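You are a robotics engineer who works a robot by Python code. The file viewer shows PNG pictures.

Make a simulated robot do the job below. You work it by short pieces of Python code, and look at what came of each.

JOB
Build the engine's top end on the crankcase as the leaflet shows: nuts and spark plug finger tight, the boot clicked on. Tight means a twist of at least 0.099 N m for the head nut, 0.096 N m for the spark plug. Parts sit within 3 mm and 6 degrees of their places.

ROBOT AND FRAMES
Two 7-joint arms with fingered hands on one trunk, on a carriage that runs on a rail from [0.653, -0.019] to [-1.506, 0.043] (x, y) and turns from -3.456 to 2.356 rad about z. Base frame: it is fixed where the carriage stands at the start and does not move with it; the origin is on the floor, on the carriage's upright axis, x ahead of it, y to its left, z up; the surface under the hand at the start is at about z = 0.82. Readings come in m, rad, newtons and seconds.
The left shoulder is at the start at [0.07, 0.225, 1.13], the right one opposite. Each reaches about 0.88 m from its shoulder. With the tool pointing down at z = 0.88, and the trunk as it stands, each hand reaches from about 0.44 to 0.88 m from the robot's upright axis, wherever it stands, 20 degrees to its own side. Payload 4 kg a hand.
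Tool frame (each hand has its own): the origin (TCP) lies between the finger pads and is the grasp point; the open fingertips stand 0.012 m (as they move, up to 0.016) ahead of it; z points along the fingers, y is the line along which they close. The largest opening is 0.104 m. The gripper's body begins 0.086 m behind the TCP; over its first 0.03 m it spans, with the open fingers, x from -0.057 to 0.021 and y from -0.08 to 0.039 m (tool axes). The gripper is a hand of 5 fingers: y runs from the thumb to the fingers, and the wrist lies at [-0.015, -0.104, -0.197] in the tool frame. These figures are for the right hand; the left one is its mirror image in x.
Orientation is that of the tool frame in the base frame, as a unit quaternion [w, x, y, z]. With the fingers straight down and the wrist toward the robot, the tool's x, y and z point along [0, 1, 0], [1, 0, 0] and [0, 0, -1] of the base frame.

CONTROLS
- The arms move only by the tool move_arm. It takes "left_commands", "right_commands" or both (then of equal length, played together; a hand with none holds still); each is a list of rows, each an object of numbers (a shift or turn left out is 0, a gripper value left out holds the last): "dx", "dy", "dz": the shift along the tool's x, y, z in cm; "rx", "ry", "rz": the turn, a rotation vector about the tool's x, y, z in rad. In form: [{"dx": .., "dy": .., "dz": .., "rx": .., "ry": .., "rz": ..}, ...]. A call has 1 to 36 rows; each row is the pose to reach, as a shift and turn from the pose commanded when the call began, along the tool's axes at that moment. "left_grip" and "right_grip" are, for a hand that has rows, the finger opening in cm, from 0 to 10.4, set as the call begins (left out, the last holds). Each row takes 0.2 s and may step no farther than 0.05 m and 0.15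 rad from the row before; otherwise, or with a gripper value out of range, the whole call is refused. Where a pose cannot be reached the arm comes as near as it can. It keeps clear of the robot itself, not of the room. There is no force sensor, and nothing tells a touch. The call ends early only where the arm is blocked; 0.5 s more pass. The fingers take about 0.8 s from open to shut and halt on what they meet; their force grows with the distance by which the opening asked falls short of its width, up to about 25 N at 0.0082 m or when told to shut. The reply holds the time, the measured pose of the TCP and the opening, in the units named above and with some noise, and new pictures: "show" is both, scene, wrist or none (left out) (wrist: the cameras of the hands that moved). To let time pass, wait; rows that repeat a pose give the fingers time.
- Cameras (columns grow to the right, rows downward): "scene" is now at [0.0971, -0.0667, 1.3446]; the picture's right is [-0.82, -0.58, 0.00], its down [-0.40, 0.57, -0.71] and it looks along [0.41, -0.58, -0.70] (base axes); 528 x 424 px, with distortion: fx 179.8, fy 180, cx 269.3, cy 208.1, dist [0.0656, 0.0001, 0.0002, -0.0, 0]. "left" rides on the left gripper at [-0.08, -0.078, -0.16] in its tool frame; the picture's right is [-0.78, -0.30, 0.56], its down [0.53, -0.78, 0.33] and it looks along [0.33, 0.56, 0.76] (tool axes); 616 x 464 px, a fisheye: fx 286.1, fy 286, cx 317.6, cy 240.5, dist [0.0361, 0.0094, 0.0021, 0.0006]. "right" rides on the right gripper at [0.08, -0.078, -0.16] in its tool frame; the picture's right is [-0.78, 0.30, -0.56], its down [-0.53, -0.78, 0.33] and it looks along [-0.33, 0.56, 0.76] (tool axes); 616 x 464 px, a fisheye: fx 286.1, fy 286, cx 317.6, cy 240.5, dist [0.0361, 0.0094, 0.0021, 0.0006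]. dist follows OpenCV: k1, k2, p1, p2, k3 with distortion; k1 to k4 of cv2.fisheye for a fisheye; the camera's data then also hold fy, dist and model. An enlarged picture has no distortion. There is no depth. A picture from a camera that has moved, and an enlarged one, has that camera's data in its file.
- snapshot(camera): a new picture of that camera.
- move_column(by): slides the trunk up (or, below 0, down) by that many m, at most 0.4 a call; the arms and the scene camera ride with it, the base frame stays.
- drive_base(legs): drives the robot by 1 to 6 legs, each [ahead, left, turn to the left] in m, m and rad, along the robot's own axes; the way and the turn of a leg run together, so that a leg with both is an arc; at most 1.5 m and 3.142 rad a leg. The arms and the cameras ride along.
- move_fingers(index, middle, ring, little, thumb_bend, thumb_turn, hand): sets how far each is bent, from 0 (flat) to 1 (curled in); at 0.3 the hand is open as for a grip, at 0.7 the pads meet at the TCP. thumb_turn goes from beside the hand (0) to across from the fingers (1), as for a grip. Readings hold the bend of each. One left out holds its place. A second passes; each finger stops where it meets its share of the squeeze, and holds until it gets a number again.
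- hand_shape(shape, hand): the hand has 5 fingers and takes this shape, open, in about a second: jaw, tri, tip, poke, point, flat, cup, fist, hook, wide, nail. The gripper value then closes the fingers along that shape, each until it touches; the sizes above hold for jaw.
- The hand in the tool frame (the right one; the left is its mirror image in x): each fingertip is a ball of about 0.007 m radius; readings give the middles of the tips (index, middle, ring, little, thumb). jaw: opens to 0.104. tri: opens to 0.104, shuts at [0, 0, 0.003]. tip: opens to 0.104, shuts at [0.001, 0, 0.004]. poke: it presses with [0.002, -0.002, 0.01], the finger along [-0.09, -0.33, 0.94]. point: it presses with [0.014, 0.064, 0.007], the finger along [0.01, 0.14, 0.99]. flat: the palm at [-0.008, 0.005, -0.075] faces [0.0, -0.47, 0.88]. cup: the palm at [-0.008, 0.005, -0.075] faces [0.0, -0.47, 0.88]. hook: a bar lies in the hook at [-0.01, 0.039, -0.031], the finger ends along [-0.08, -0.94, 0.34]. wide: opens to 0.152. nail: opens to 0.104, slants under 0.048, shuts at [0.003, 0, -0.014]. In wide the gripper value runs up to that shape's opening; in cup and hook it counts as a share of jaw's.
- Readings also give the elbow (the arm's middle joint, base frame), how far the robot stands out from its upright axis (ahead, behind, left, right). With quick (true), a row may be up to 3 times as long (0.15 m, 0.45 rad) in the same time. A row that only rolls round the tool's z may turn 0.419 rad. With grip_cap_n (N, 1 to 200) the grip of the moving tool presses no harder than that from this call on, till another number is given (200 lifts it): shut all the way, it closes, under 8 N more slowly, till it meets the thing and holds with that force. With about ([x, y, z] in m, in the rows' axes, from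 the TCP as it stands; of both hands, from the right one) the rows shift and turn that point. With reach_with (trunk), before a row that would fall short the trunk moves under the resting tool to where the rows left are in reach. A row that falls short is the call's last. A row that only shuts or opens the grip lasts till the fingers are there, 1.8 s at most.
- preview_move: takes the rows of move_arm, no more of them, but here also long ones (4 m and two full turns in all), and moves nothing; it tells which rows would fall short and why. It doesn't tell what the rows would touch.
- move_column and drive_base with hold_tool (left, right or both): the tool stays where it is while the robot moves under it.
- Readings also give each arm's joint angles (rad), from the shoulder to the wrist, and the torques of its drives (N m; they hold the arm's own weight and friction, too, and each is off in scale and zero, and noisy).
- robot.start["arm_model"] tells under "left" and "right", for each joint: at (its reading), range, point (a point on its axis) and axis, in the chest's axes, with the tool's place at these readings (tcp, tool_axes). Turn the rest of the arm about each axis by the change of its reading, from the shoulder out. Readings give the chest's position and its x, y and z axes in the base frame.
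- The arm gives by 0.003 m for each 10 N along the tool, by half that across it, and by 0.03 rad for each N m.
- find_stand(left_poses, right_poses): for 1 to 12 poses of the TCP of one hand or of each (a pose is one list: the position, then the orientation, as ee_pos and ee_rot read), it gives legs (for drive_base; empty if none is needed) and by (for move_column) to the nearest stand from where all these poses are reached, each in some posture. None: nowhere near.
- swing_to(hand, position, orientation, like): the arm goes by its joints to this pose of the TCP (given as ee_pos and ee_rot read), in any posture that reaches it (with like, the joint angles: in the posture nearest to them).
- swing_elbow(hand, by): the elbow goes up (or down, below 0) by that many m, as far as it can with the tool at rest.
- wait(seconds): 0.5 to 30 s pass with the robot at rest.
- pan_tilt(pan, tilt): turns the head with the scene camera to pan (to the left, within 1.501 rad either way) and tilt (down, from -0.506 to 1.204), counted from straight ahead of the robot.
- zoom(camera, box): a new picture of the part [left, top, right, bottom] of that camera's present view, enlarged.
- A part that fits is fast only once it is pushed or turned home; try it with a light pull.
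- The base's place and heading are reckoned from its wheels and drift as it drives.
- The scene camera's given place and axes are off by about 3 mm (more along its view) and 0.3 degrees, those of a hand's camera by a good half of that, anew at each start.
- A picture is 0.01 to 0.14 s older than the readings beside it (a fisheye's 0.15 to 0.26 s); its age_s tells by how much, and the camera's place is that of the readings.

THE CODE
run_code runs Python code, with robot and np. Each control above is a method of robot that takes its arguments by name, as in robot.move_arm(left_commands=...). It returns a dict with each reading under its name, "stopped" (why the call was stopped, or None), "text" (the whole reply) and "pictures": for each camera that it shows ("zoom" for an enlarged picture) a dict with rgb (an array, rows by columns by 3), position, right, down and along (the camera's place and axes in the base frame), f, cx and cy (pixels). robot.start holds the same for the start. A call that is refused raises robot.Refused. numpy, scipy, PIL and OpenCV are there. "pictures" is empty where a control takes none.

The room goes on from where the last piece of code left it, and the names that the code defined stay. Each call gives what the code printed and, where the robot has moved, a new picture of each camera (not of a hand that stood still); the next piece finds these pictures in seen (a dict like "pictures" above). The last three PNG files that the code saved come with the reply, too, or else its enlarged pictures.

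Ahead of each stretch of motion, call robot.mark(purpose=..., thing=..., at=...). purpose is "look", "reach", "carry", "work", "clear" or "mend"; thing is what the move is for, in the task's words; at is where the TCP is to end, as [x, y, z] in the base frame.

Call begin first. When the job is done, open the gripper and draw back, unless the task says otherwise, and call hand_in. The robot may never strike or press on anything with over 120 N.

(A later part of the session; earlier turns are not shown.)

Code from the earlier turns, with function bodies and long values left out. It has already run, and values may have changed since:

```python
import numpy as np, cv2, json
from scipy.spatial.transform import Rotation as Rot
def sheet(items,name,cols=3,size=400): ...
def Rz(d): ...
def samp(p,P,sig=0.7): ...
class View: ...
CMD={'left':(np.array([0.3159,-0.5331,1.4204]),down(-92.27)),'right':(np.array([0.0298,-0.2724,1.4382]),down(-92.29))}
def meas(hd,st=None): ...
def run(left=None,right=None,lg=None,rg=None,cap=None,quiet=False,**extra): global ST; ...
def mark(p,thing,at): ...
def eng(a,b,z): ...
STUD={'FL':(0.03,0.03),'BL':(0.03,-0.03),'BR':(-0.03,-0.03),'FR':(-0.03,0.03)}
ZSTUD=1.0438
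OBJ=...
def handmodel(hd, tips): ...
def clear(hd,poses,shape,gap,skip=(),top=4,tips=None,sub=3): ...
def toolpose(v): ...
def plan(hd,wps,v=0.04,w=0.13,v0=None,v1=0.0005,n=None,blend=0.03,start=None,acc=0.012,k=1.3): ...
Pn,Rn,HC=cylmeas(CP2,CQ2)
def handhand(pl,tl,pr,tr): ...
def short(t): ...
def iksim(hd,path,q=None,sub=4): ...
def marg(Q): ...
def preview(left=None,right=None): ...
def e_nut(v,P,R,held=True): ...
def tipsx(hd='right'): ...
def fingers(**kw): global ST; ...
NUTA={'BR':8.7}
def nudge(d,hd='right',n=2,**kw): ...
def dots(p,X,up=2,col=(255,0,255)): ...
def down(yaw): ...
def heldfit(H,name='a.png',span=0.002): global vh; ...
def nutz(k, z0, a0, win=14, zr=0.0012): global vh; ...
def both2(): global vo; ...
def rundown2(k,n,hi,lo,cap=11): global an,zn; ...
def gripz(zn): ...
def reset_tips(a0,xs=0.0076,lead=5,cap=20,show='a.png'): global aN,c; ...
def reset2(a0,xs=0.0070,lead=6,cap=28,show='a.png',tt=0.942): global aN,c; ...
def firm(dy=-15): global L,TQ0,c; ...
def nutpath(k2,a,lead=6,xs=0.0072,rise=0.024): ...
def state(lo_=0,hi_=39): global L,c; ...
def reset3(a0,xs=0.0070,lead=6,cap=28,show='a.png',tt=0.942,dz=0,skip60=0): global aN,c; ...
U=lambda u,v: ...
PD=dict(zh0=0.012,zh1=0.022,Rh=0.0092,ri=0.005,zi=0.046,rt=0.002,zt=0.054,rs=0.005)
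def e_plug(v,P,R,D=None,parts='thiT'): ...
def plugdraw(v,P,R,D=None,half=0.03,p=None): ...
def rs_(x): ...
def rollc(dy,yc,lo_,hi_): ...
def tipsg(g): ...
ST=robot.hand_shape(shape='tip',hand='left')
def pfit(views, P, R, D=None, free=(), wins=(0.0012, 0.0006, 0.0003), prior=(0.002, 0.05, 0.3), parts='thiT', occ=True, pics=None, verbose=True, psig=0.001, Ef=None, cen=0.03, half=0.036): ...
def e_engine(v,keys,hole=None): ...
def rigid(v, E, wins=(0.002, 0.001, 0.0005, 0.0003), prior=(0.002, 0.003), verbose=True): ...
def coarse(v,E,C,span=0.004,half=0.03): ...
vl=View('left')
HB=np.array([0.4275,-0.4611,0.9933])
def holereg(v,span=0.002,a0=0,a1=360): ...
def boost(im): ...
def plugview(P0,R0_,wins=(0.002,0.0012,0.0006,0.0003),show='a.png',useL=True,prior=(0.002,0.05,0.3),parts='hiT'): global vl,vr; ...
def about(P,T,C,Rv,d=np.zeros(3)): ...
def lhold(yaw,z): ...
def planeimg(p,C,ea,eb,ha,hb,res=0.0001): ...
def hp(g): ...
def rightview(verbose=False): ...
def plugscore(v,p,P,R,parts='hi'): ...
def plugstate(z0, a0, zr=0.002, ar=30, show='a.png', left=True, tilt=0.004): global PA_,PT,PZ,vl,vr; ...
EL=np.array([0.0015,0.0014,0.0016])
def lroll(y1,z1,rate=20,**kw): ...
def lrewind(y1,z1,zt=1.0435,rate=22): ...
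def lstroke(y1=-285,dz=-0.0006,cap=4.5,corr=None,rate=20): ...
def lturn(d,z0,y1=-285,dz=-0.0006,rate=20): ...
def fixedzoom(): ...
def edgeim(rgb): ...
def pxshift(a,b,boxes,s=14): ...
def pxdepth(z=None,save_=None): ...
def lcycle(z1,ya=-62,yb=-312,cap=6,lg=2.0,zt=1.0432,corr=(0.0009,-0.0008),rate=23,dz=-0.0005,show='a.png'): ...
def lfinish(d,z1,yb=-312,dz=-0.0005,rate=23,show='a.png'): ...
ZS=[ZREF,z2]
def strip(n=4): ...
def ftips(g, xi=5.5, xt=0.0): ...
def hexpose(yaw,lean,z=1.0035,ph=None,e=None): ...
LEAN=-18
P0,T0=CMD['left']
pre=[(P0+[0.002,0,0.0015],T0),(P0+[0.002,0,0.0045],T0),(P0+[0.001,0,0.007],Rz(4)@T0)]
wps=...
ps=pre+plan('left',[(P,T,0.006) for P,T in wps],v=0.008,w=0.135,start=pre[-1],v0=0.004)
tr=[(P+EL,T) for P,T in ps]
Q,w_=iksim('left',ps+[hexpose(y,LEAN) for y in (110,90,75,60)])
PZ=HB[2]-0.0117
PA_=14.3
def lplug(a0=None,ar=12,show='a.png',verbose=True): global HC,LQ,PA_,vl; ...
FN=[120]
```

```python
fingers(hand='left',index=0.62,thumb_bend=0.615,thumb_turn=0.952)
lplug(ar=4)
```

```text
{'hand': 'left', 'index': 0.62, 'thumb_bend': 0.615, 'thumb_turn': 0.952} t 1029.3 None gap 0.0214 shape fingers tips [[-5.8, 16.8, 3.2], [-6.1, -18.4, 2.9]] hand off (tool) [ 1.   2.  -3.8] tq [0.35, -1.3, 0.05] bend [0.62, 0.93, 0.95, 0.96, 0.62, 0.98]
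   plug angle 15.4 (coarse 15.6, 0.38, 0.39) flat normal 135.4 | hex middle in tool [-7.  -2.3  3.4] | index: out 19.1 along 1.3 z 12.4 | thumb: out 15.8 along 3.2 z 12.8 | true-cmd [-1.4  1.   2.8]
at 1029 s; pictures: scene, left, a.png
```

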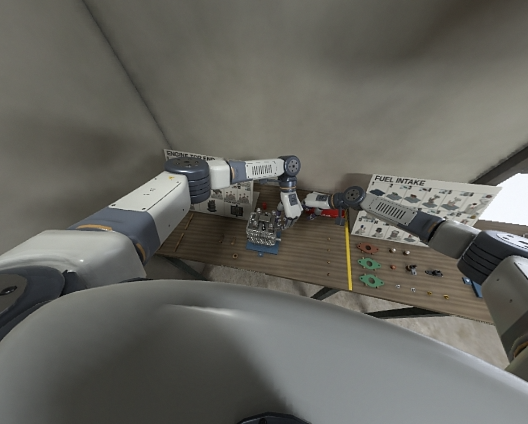

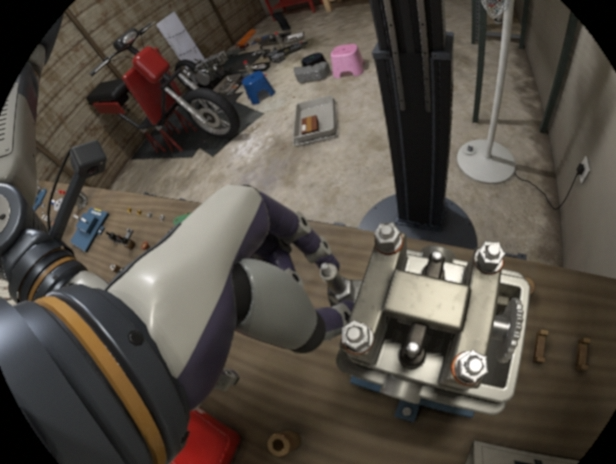

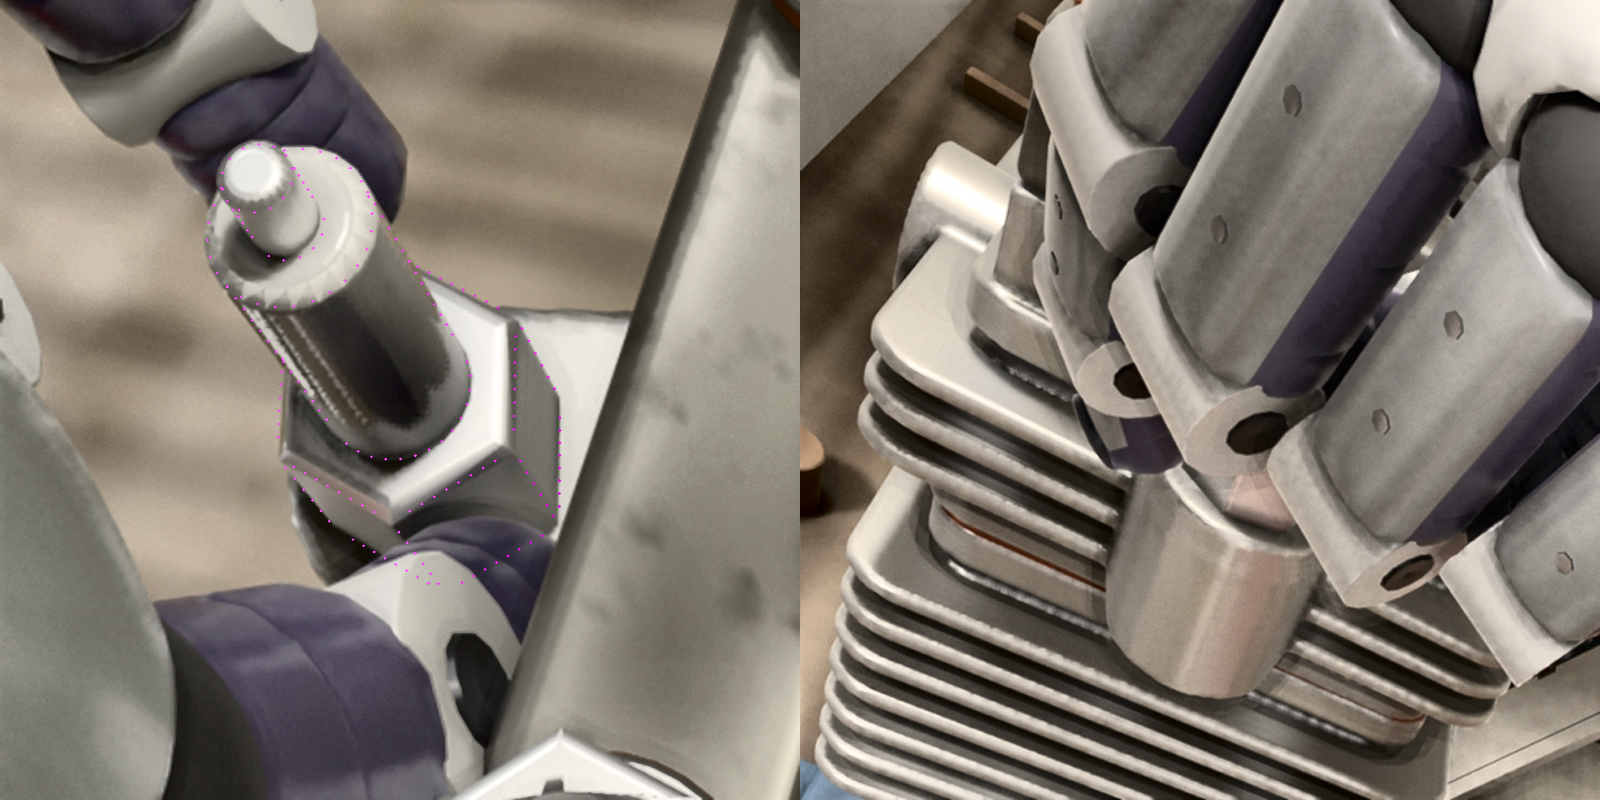

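```python
def lplug(a0=None,ar=12,show='a.png',verbose=True,reg=True):
    global vl,PA_,HC,LQ
    a0=PA_ if a0 is None else a0; vl=View('left'); P=np.r_[HB[:2],PZ]; R=Rz(a0)
    E,ok=e_plug(vl,P,R,PD,'iT'); sh,sc=coarse(vl,[(P+R@e[0],R@e[1]) for e,o_ in zip(E,ok) if o_],P+[0,0,0.04],span=0.006,half=0.03)
    if reg:
        E=e_engine(vl,['FR','BR','FL','BL']); rigid(vl,E,wins=(0.0012,0.0007,0.0004,0.0003),prior=(0.002,0.003),verbose=verbose>1)
        o_=vl.o.copy(); Ep,ok=e_plug(vl,P,R,PD,'iT'); sh,sc=coarse(vl,[(P+R@e[0],R@e[1]) for e,k_ in zip(Ep,ok) if k_],P+[0,0,0.04],span=0.002,half=0.03)
        if verbose>1: print('   plug against nuts',sh)
    p=vl.look(P+[0,0,0.028],0.026); best=(-1,a0)
    for a in np.arange(a0-ar,a0+ar+.1,1.5):
        X,nn=plugscore(vl,p,P,Rz(a),'h'); A=samp(p,X+nn*0.0003,0.9); B=samp(p,X-nn*0.0003,0.9); pur=lambda I:(I[...,2]>I[...,1]*1.04+1)
        s=np.where(pur(A)|pur(B),0.2,np.sqrt(np.linalg.norm(A-B,axis=-1)/(A.mean(-1)+B.mean(-1)+60))).mean()
        if s>best[0]: best=(s,a)
    Pf,R,D,_=pfit([vl],P,Rz(best[1]),wins=(0.0008,0.0005,0.0003),prior=([0.001,0.001,0.00005],0.004,0.1),parts='hiT',pics=[p],verbose=False,cen=0.025)
    PA_=best[1]+(np.degrees(np.arctan2(R[1,0],R[0,0]))-best[1]+180)%360-180; Pt,Tt=toolpose(vl); tp=np.array(ST['left_fingertips'])[[0,4]]; W=Pt+tp@Tt.T-Pf
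    N=PA_+FN[0]; n_=np.array([np.cos(np.radians(N)),np.sin(np.radians(N)),0]); t_=np.array([n_[1],-n_[0],0])
    HC=Tt.T@(Pf+[0,0,W[:,2].mean()]-Pt); LQ=dict(N=N,W=W,sh=Pt-(Pf-P)-CMD['left'][0],al=(W[0]@t_,-W[1]@t_),T=Tt)
    if verbose: print('   plug angle %.1f (coarse %.1f, %.2f, %.2f) flat normal %.1f | hex middle in tool %s | index: out %.1f along %.1f z %.1f | thumb: out %.1f along %.1f z %.1f | true-cmd %s turn %s'%(PA_,best[1],best[0],sc,N,np.round(HC*1000,1),W[0]@n_*1e3,W[0]@t_*1e3,W[0,2]*1e3-12,-W[1]@n_*1e3,-W[1]@t_*1e3,W[1,2]*1e3-12,np.round(LQ['sh']*1000,1),np.round(np.degrees(Rot.from_matrix(Tt@CMD['left'][1].T).as_rotvec()),1)))
    if show:
        E,ok=e_plug(vl,Pf,R,PD,'hiT'); sheet([boost(dots(p,Pf+np.array([e[0] for e in E])[ok]@R.T)),boost(fixedzoom()['rgb'])],show,2,800)
lplug(ar=3,verbose=2); lplug(ar=3,verbose=2,show=None)
E=e_engine(vl,['FR','BR','FL','BL']); sheet([boost(dots(vl.look(eng(*STUD[k_],ZSTUD-0.005),0.014),np.array([e[0] for e in E]))) for k_ in ('FR','BR','FL','BL')],'b.png',4,400)
```

```text
left rigid 533 [ 0.26  0.64 -1.19 -0.14 -0.64  6.22] med 0.106
   plug against nuts [ 0.4 -0.1 -0.2]
   plug angle 15.5 (coarse 15.4, 0.37, 0.41) flat normal 135.5 | hex middle in tool [-7.1 -2.5  3.4] | index: out 19.3 along 1.3 z 11.3 | thumb: out 15.7 along 3.2 z 11.8 | true-cmd [-1.5  1.1  1.8] turn [-0.1 -0.2 -0. ]
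  left rigid 533 [ 0.27  0.63 -1.18 -0.14 -0.57  6.26] med 0.103
   plug against nuts [ 0.4 -0.1 -0.2]
   plug angle 15.5 (coarse 15.5, 0.38, 0.40) flat normal 135.5 | hex middle in tool [-7.1 -2.4  3.4] | index: out 19.2 along 1.3 z 11.3 | thumb: out 15.7 along 3.2 z 11.8 | true-cmd [-1.5  1.1  1.8] turn [-0.1 -0.2 -0. ]
at 1029 s; pictures: a.png, b.png
```

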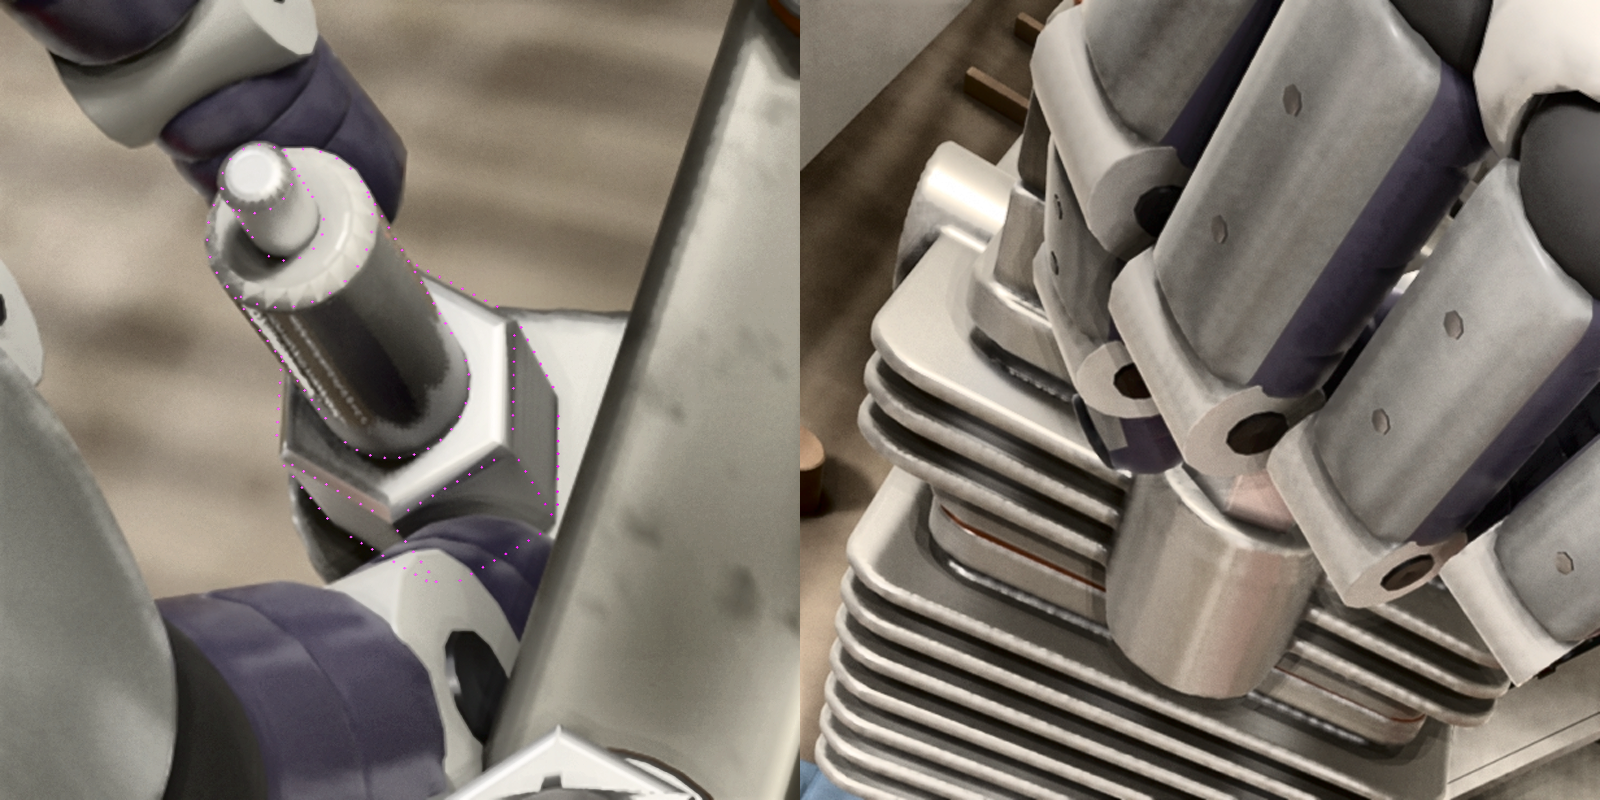

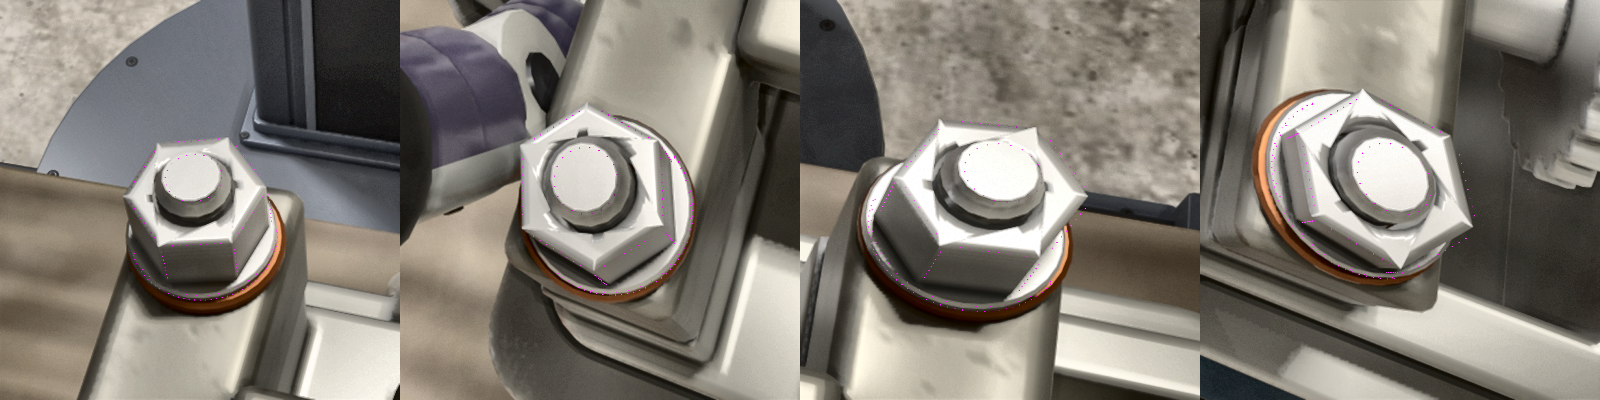

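```python
print(NUTA)
ims=[]
for kk in ('FR','BR','FL','BL'):
    S0=eng(*STUD[kk],ZSTUD); Pn=S0-[0,0,0.0131]; p=vl.look(S0-[0,0,0.005],0.013); sc=[]
    for a in np.arange(0,60,1.0):
        Rn=Rz(a); E=[(Pn+Rn@x,Rn@t) for x,t in e_nut(vl,Pn,Rn,False) if np.hypot(x[0],x[1])>0.005]; X=np.array([e[0] for e in E]); nn=np.cross(X-vl.o,np.array([e[1] for e in E])); nn/=np.linalg.norm(nn,axis=1)[:,None]
        A=samp(p,X+nn*0.0003,0.9); B=samp(p,X-nn*0.0003,0.9); sc.append(np.sqrt(np.linalg.norm(A-B,axis=-1)/(A.mean(-1)+B.mean(-1)+60)).mean())
    print(kk,round(NUTA[kk]%60,1),int(np.argmax(sc)),round(max(sc),2),round(sc[int(round(NUTA[kk]))%60],2))
    Rn=Rz(NUTA[kk]); ims.append(boost(dots(p,np.array([Pn+Rn@x for x,t in e_nut(vl,Pn,Rn,False)]))))
sheet(ims,'b.png',2,700)
```

```text
{'BR': np.float64(16.617603212576675), 'FL': np.float64(32.73371814666585), 'FR': np.float64(43.69217612392346), 'BL': np.float64(15.65124497992037)}
FR 43.7 31 0.49 0.48
BR 16.6 20 0.64 0.63
FL 32.7 29 0.55 0.51
BL 15.7 12 0.5 0.48
at 1029 s; pictures: b.png
```

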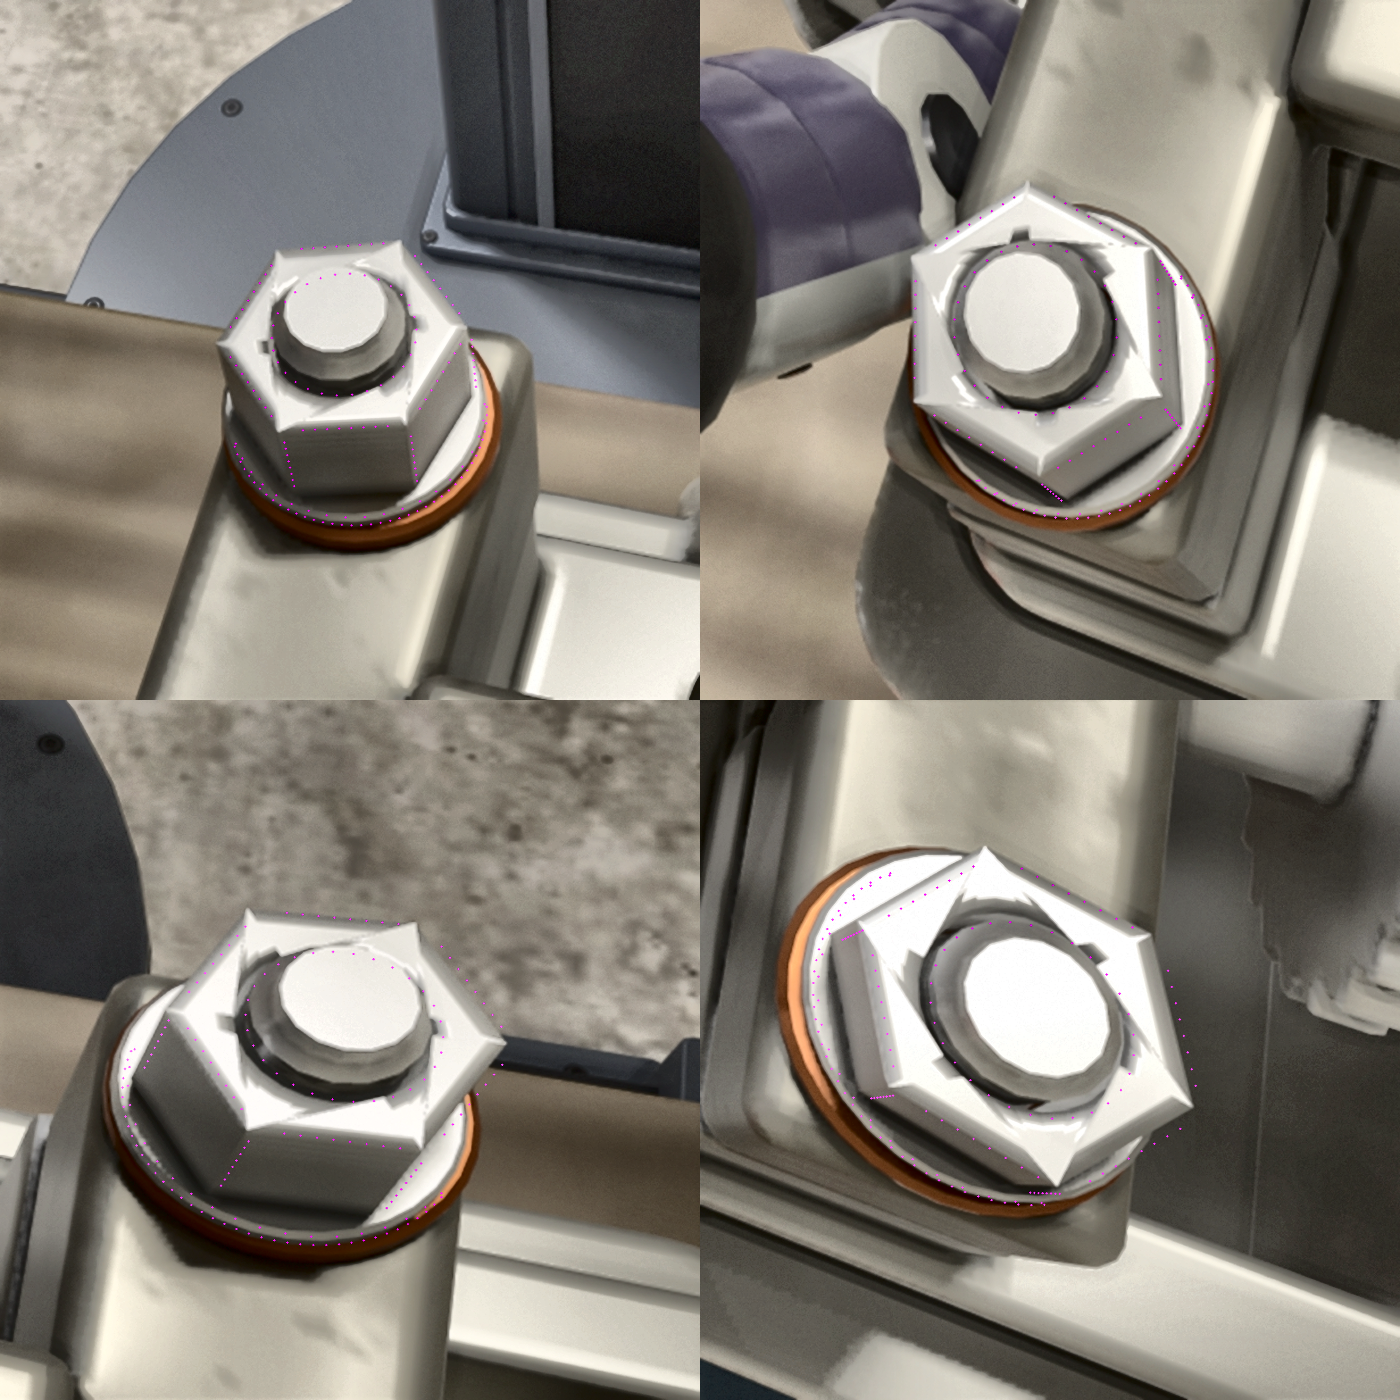

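```python
nudge([-1.0,-1.3,0.8],'left',cap=28)
lplug(ar=2,show=None)
TQL=[np.array(ST['left_joint torques'][4:])]
if abs(LQ['al'][0]-LQ['al'][1])<0.0022:
    fingers(hand='left',index=0.78,thumb_bend=0.78)
    lplug(PA_-4,ar=12)
```

```text
plug angle 15.6 (coarse 15.0, 0.39, 0.40) flat normal 135.6 | hex middle in tool [-7.1 -2.6  3.7] | index: out 19.4 along 1.2 z 11.6 | thumb: out 15.6 along 3.7 z 11.5 | true-cmd [-3.5  1.5  2.5] turn [-0.1 -0.2 -0. ]
at 1030 s; pictures: scene, 10273_zoom.png, 10274_zoom.png, 10275_zoom.png
```

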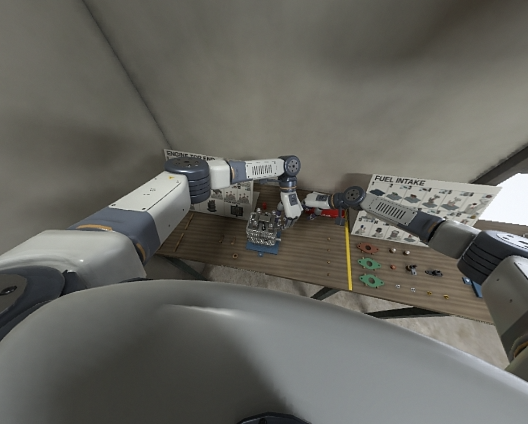

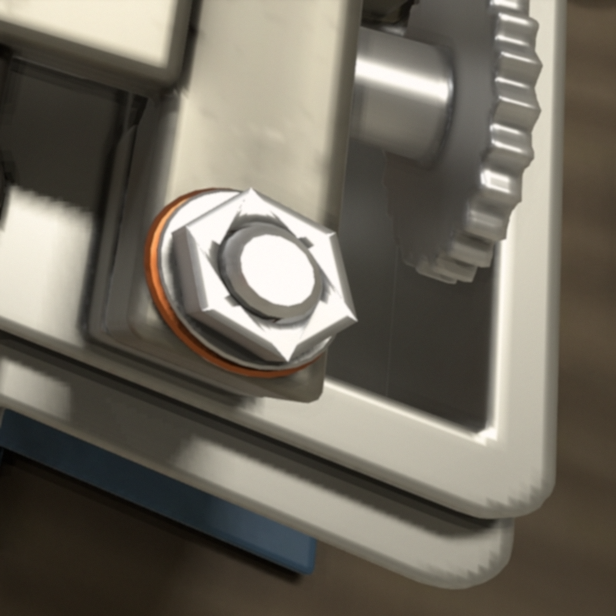

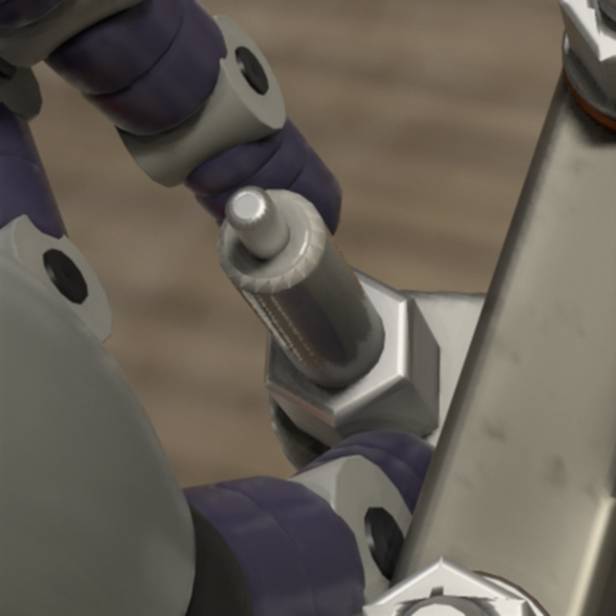

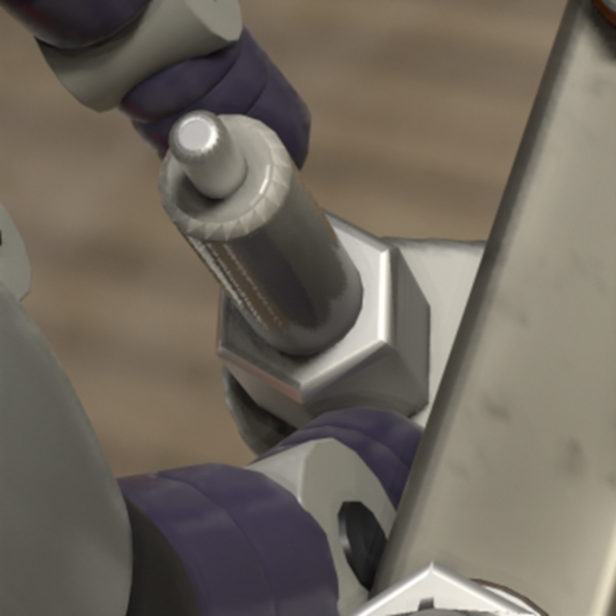

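```python
fingers(hand='left',index=0.78,thumb_bend=0.78)
lplug(PA_-4,ar=12)
```

```text
{'hand': 'left', 'index': 0.78, 'thumb_bend': 0.78} t 1031.2 None gap 0.005 shape fingers tips [[-7.3, 10.6, 1.8], [-8.8, -8.6, 3.8]] hand off (tool) [ 1.3 -1.7 -3.3] tq [1.05, -2.02, 0.15] bend [0.7, 0.93, 0.95, 0.96, 0.69, 0.98]
   plug angle 13.5 (coarse 22.1, 0.29, 0.40) flat normal 133.5 | hex middle in tool [-6.8  1.4  2.4] | index: out 9.1 along 1.2 z 12.4 | thumb: out 10.2 along -1.5 z 10.9 | true-cmd [-0.4 -1.2  1.5] turn [-0.   0.   0.3]
at 1031 s; pictures: scene, left, a.png
```

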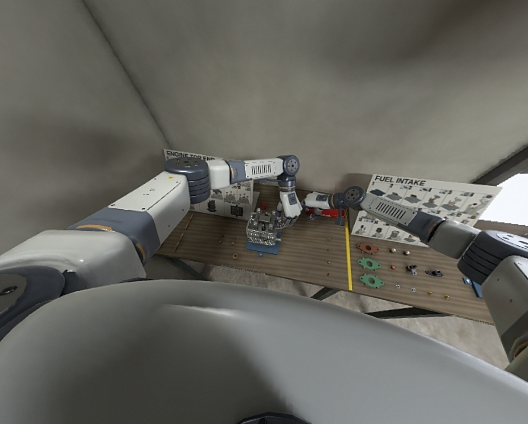

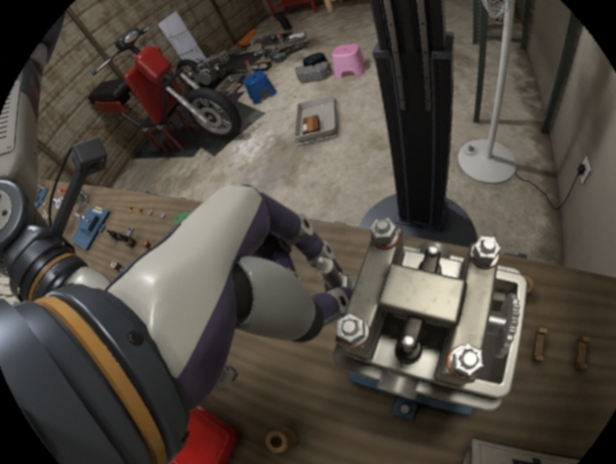

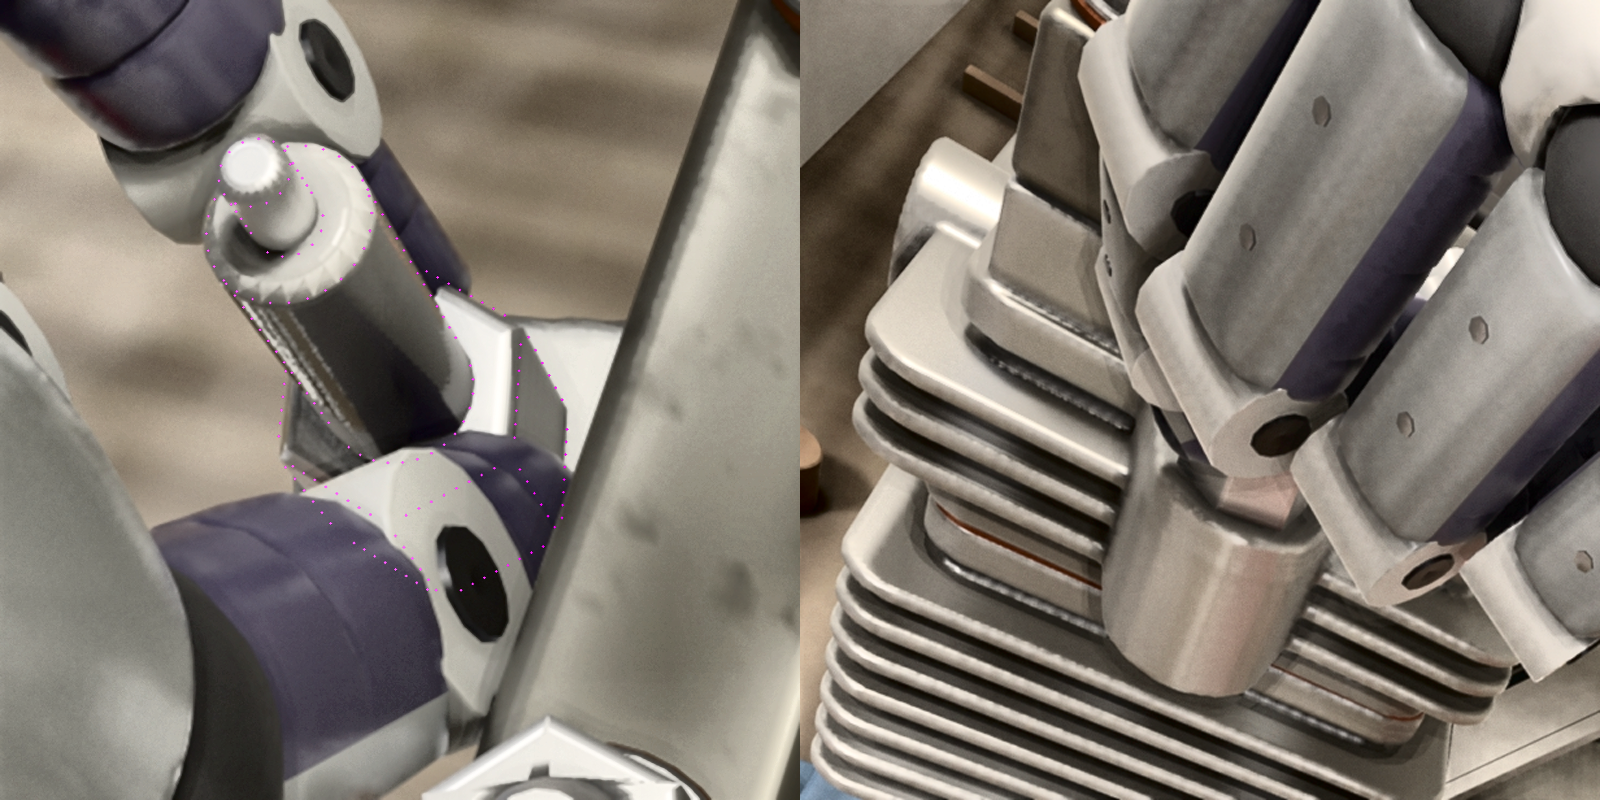

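```python
AX=np.r_[HB[:2],0]-np.array([0.0007,0.0005,0])
def lmore(dy,sh=(0,0,0),rate=7,show='a.png',guess=0.6):
    P,T=CMD['left']; n=max(1,int(np.ceil(abs(dy)/rate))); C=np.r_[AX[:2],P[2]]; D=T@np.array(sh)/1000; a0=PA_
    ok=run(left=[(C+Rz(dy*f)@(P+D*f-C),Rz(dy*f)@T) for f in (np.arange(n)+1)/n],quiet=True)
    y=CMD['left'][1][:,1]; print('yaw %.1f'%np.degrees(np.arctan2(y[1],y[0])),'t',ST['t'],'tips',tipsx('left'),'tq',ST['left_joint torques'][4:],'bend',ST['left_bend'])
    lplug(a0+dy*0.5,ar=abs(dy)*0.5+3,show=show); print('   followed %.1f of %.1f'%(a0-PA_,-dy)); return ok
lmore(-14,sh=(1.0,1.0,0))
```

```text
yaw 114.0 t 1032.1 tips [[-7.9, 10.1, 1.6], [-12.0, -10.1, 3.4]] tq [0.59, -2.28, 0.14] bend [0.7, 0.93, 0.95, 0.96, 0.69, 0.96]
   plug angle 11.5 (coarse 11.5, 0.28, 0.37) flat normal 131.5 | hex middle in tool [-9.1  0.4  2.2] | index: out 9.7 along 1.5 z 12.0 | thumb: out 11.0 along -0.0 z 11.6 | true-cmd [-1.8 -1.6  1. ] turn [ 0.1 -0.3  1. ]
   followed 2.0 of 14.0
at 1032 s; pictures: scene, left, a.png
```

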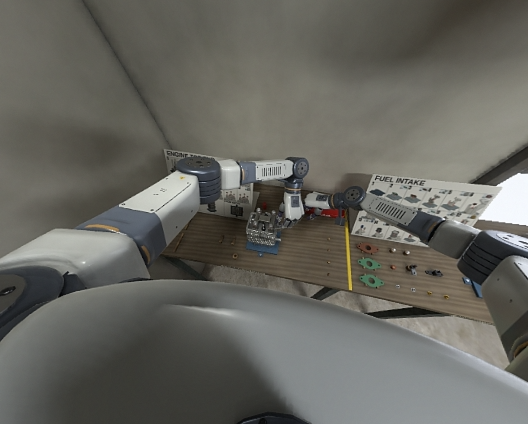

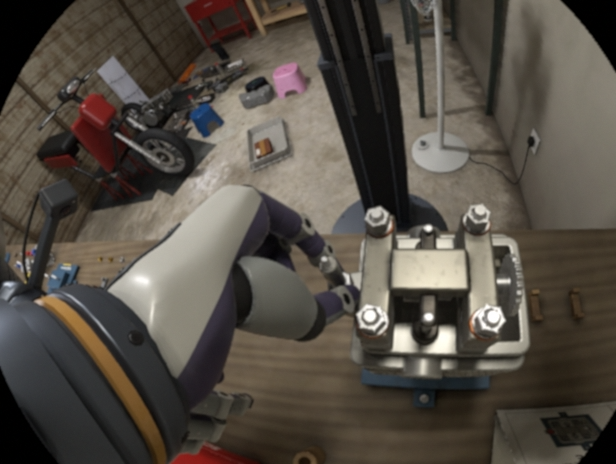

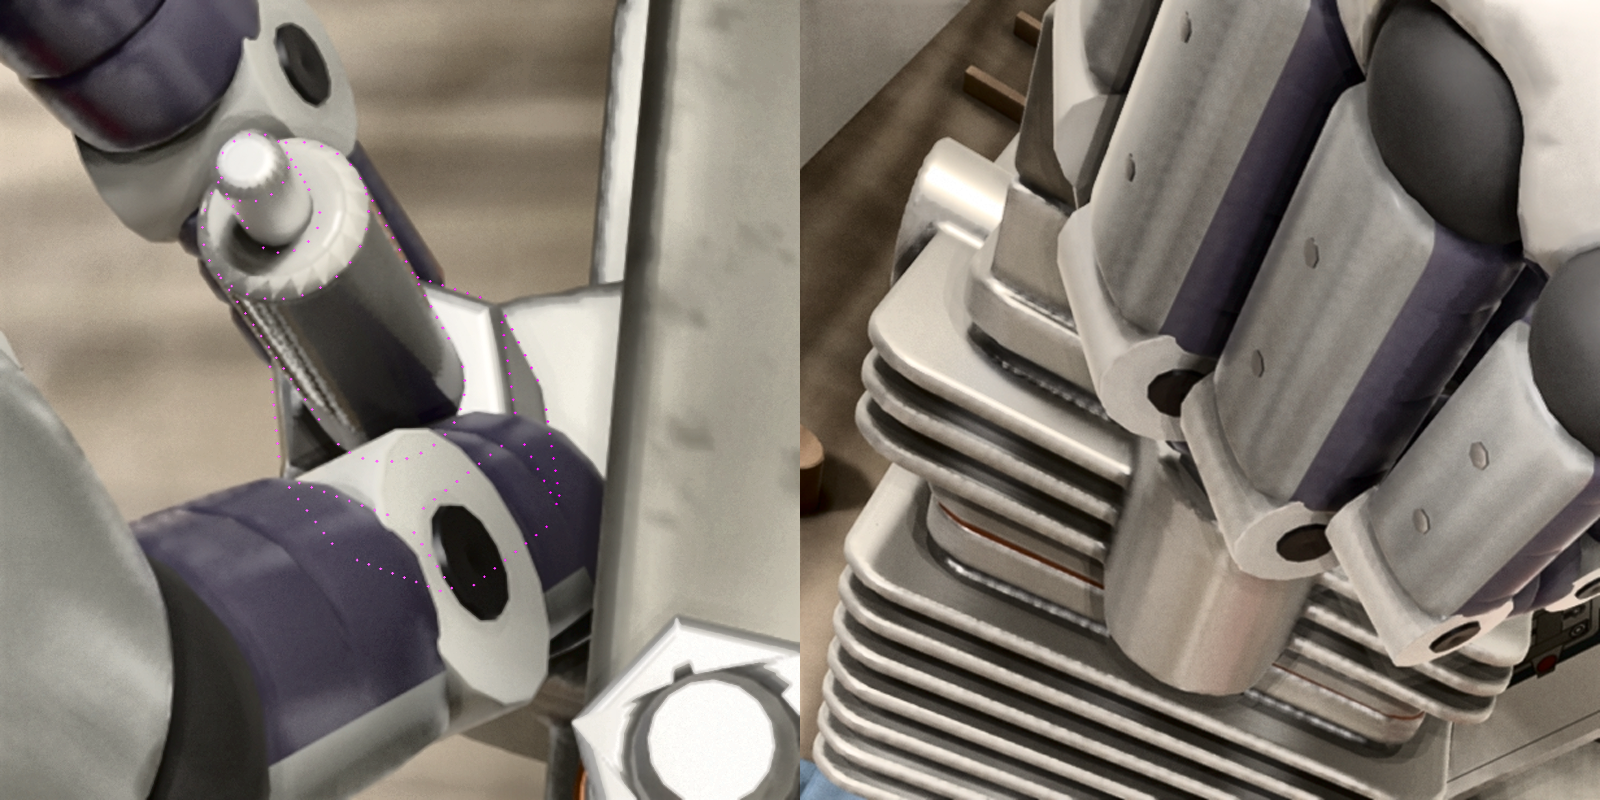

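```python
a0=PA_
fingers(hand='left',thumb_turn=1.0)
lplug(a0-5,ar=9); print('followed',round(a0-PA_,1))
```

```text
{'hand': 'left', 'thumb_turn': 1.0} t 1033.0 None gap 0.0051 shape fingers tips [[-7.9, 10.3, 2.1], [-8.1, -8.7, 2.7]] hand off (tool) [ 0.  -2.8 -3.1] tq [0.97, -1.13, -0.08] bend [0.7, 0.93, 0.95, 0.96, 0.69, 0.98]
   plug angle -8.0 (coarse -1.0, 0.30, 0.40) flat normal 112.0 | hex middle in tool [-7.4  1.8  2.2] | index: out 8.5 along 0.1 z 12.1 | thumb: out 10.4 along -1.3 z 11.6 | true-cmd [ 0.2 -2.1  1.6] turn [-0.  -0.   0.5]
followed 19.5
at 1033 s; pictures: scene, a.png
```

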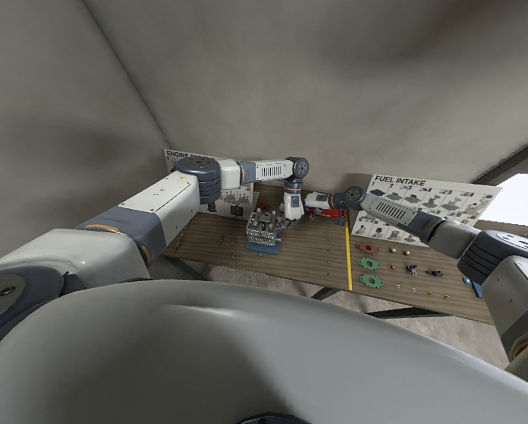

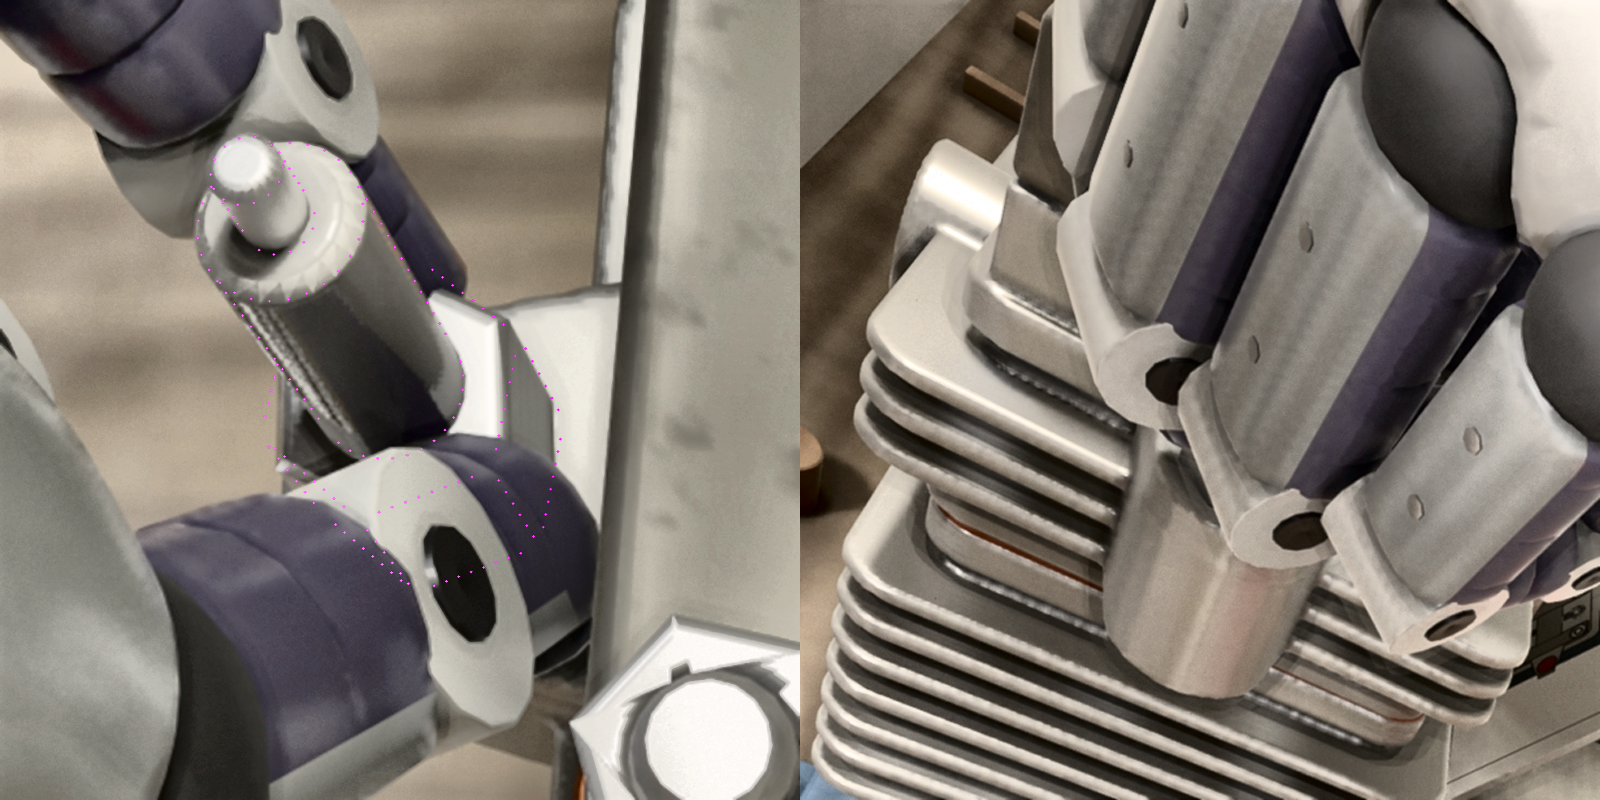

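```python
def occl(v,X,grow=0.0012):
    Pt,Tt=toolpose(v); tp=np.array(ST['left_fingertips'])*[-1,1,1]; C,Rr,nm=handmodel('left',tp); k_=[i for i,n_ in enumerate(nm) if n_ in('thumb','f0')]; C=Pt+C[k_]@Tt.T; Rr=Rr[k_]+grow
    d=X-v.o; L=np.linalg.norm(d,axis=1); d=d/L[:,None]; u=C-v.o; t=np.clip(d@u.T,0,L[:,None]); D=np.linalg.norm(u[None]-t[...,None]*d[:,None],axis=2); return (D<Rr[None]).any(1)
def e_plugL(v,P,R,D=None,parts='hiT'):
    E,ok=e_plug(v,P,R,D,parts); return E,ok&~occl(v,P+np.array([e[0] for e in E])@R.T)
RECT=[]
def lplug(a0=None,ar=12,show='a.png',verbose=True):
    global vl,PA_,HC,LQ
    a0=PA_ if a0 is None else a0; vl=View('left'); P=np.r_[HB[:2],PZ]; R=Rz(a0)
    top=lambda:[(P+R@e[0],R@e[1]) for e,o_ in zip(*e_plug(vl,P,R,PD,'iT')) if o_ and e[0][2]>0.04]
    coarse(vl,top(),P+[0,0,0.05],span=0.006,half=0.03); rigid(vl,e_engine(vl,['FR','BR','FL','BL']),wins=(0.0012,0.0007,0.0004,0.0003),prior=(0.002,0.003),verbose=False)
    sh,sc=coarse(vl,top(),P+[0,0,0.05],span=0.002,half=0.03); p=vl.look(P+[0,0,0.028],0.024); S=[]; AA=np.arange(a0-ar,a0+ar+.1,0.5)
    for a in AA:
        Rn=Rz(a); E,ok=e_plugL(vl,P,Rn,PD,'h'); X=P+np.array([e[0] for e in E])[ok]@Rn.T; nn=np.cross(X-vl.o,np.array([e[1] for e in E])[ok]@Rn.T); nn/=np.linalg.norm(nn,axis=1)[:,None]
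        A=samp(p,X+nn*0.00035,0.9); B=samp(p,X-nn*0.00035,0.9); S.append(np.sqrt(np.linalg.norm(A-B,axis=-1)/(A.mean(-1)+B.mean(-1)+60)).mean())
    S=np.convolve(np.pad(S,2,'edge'),np.ones(5)/5,'valid'); PA_=AA[S.argmax()]; R=Rz(PA_); Pt,Tt=toolpose(vl); tp=np.array(ST['left_fingertips'])[[0,4]]; W=Pt+tp@Tt.T-P
    N=PA_+FN[0]; n_=np.array([np.cos(np.radians(N)),np.sin(np.radians(N)),0]); t_=np.array([n_[1],-n_[0],0])
    HC=Tt.T@(P+[0,0,W[:,2].mean()]-Pt); LQ=dict(N=N,W=W,sh=Pt-CMD['left'][0],al=(W[0]@t_,-W[1]@t_),T=Tt)
    if verbose: print('   plug angle %.1f (%.2f, %.2f, shift %s) flat normal %.1f | hex middle in tool %s | index: out %.1f along %.1f z %.1f | thumb: out %.1f along %.1f z %.1f | true-cmd %s turn %s'%(PA_,S.max(),sc,sh,N,np.round(HC*1000,1),W[0]@n_*1e3,W[0]@t_*1e3,W[0,2]*1e3-12,-W[1]@n_*1e3,-W[1]@t_*1e3,W[1,2]*1e3-12,np.round(LQ['sh']*1000,1),np.round(np.degrees(Rot.from_matrix(Tt@CMD['left'][1].T).as_rotvec()),1)))
    g=planeimg(p,P+[0,0,0.0277],np.array([1.,0,0]),np.array([0,-1.,0]),0.014,0.014,0.00005); g=np.clip((g/max(g.max(),1))**0.7*255,0,255).astype(np.uint8); g=np.dstack([g]*3)
    for j in range(6): a=np.radians(PA_+30+60*j); cv2.circle(g,(int(280+184*np.cos(a)),int(280-184*np.sin(a))),3,(255,0,255),-1)
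    RECT.append(g)
    if show:
        E,ok=e_plugL(vl,P,R,PD,'hiT'); sheet([boost(dots(p,P+np.array([e[0] for e in E])[ok]@R.T))]+RECT[-2:],show,3,600)
lplug(0,ar=14)
```

```text
plug angle 2.0 (0.48, 0.39, shift [ 0.4 -0.1 -0.2]) flat normal 122.0 | hex middle in tool [-7.4  1.4  2.2] | index: out 8.8 along 1.6 z 12.1 | thumb: out 10.1 along 0.5 z 11.6 | true-cmd [-0.  -1.7  1.6] turn [-0.  -0.   0.5]
at 1033 s; pictures: a.png
```

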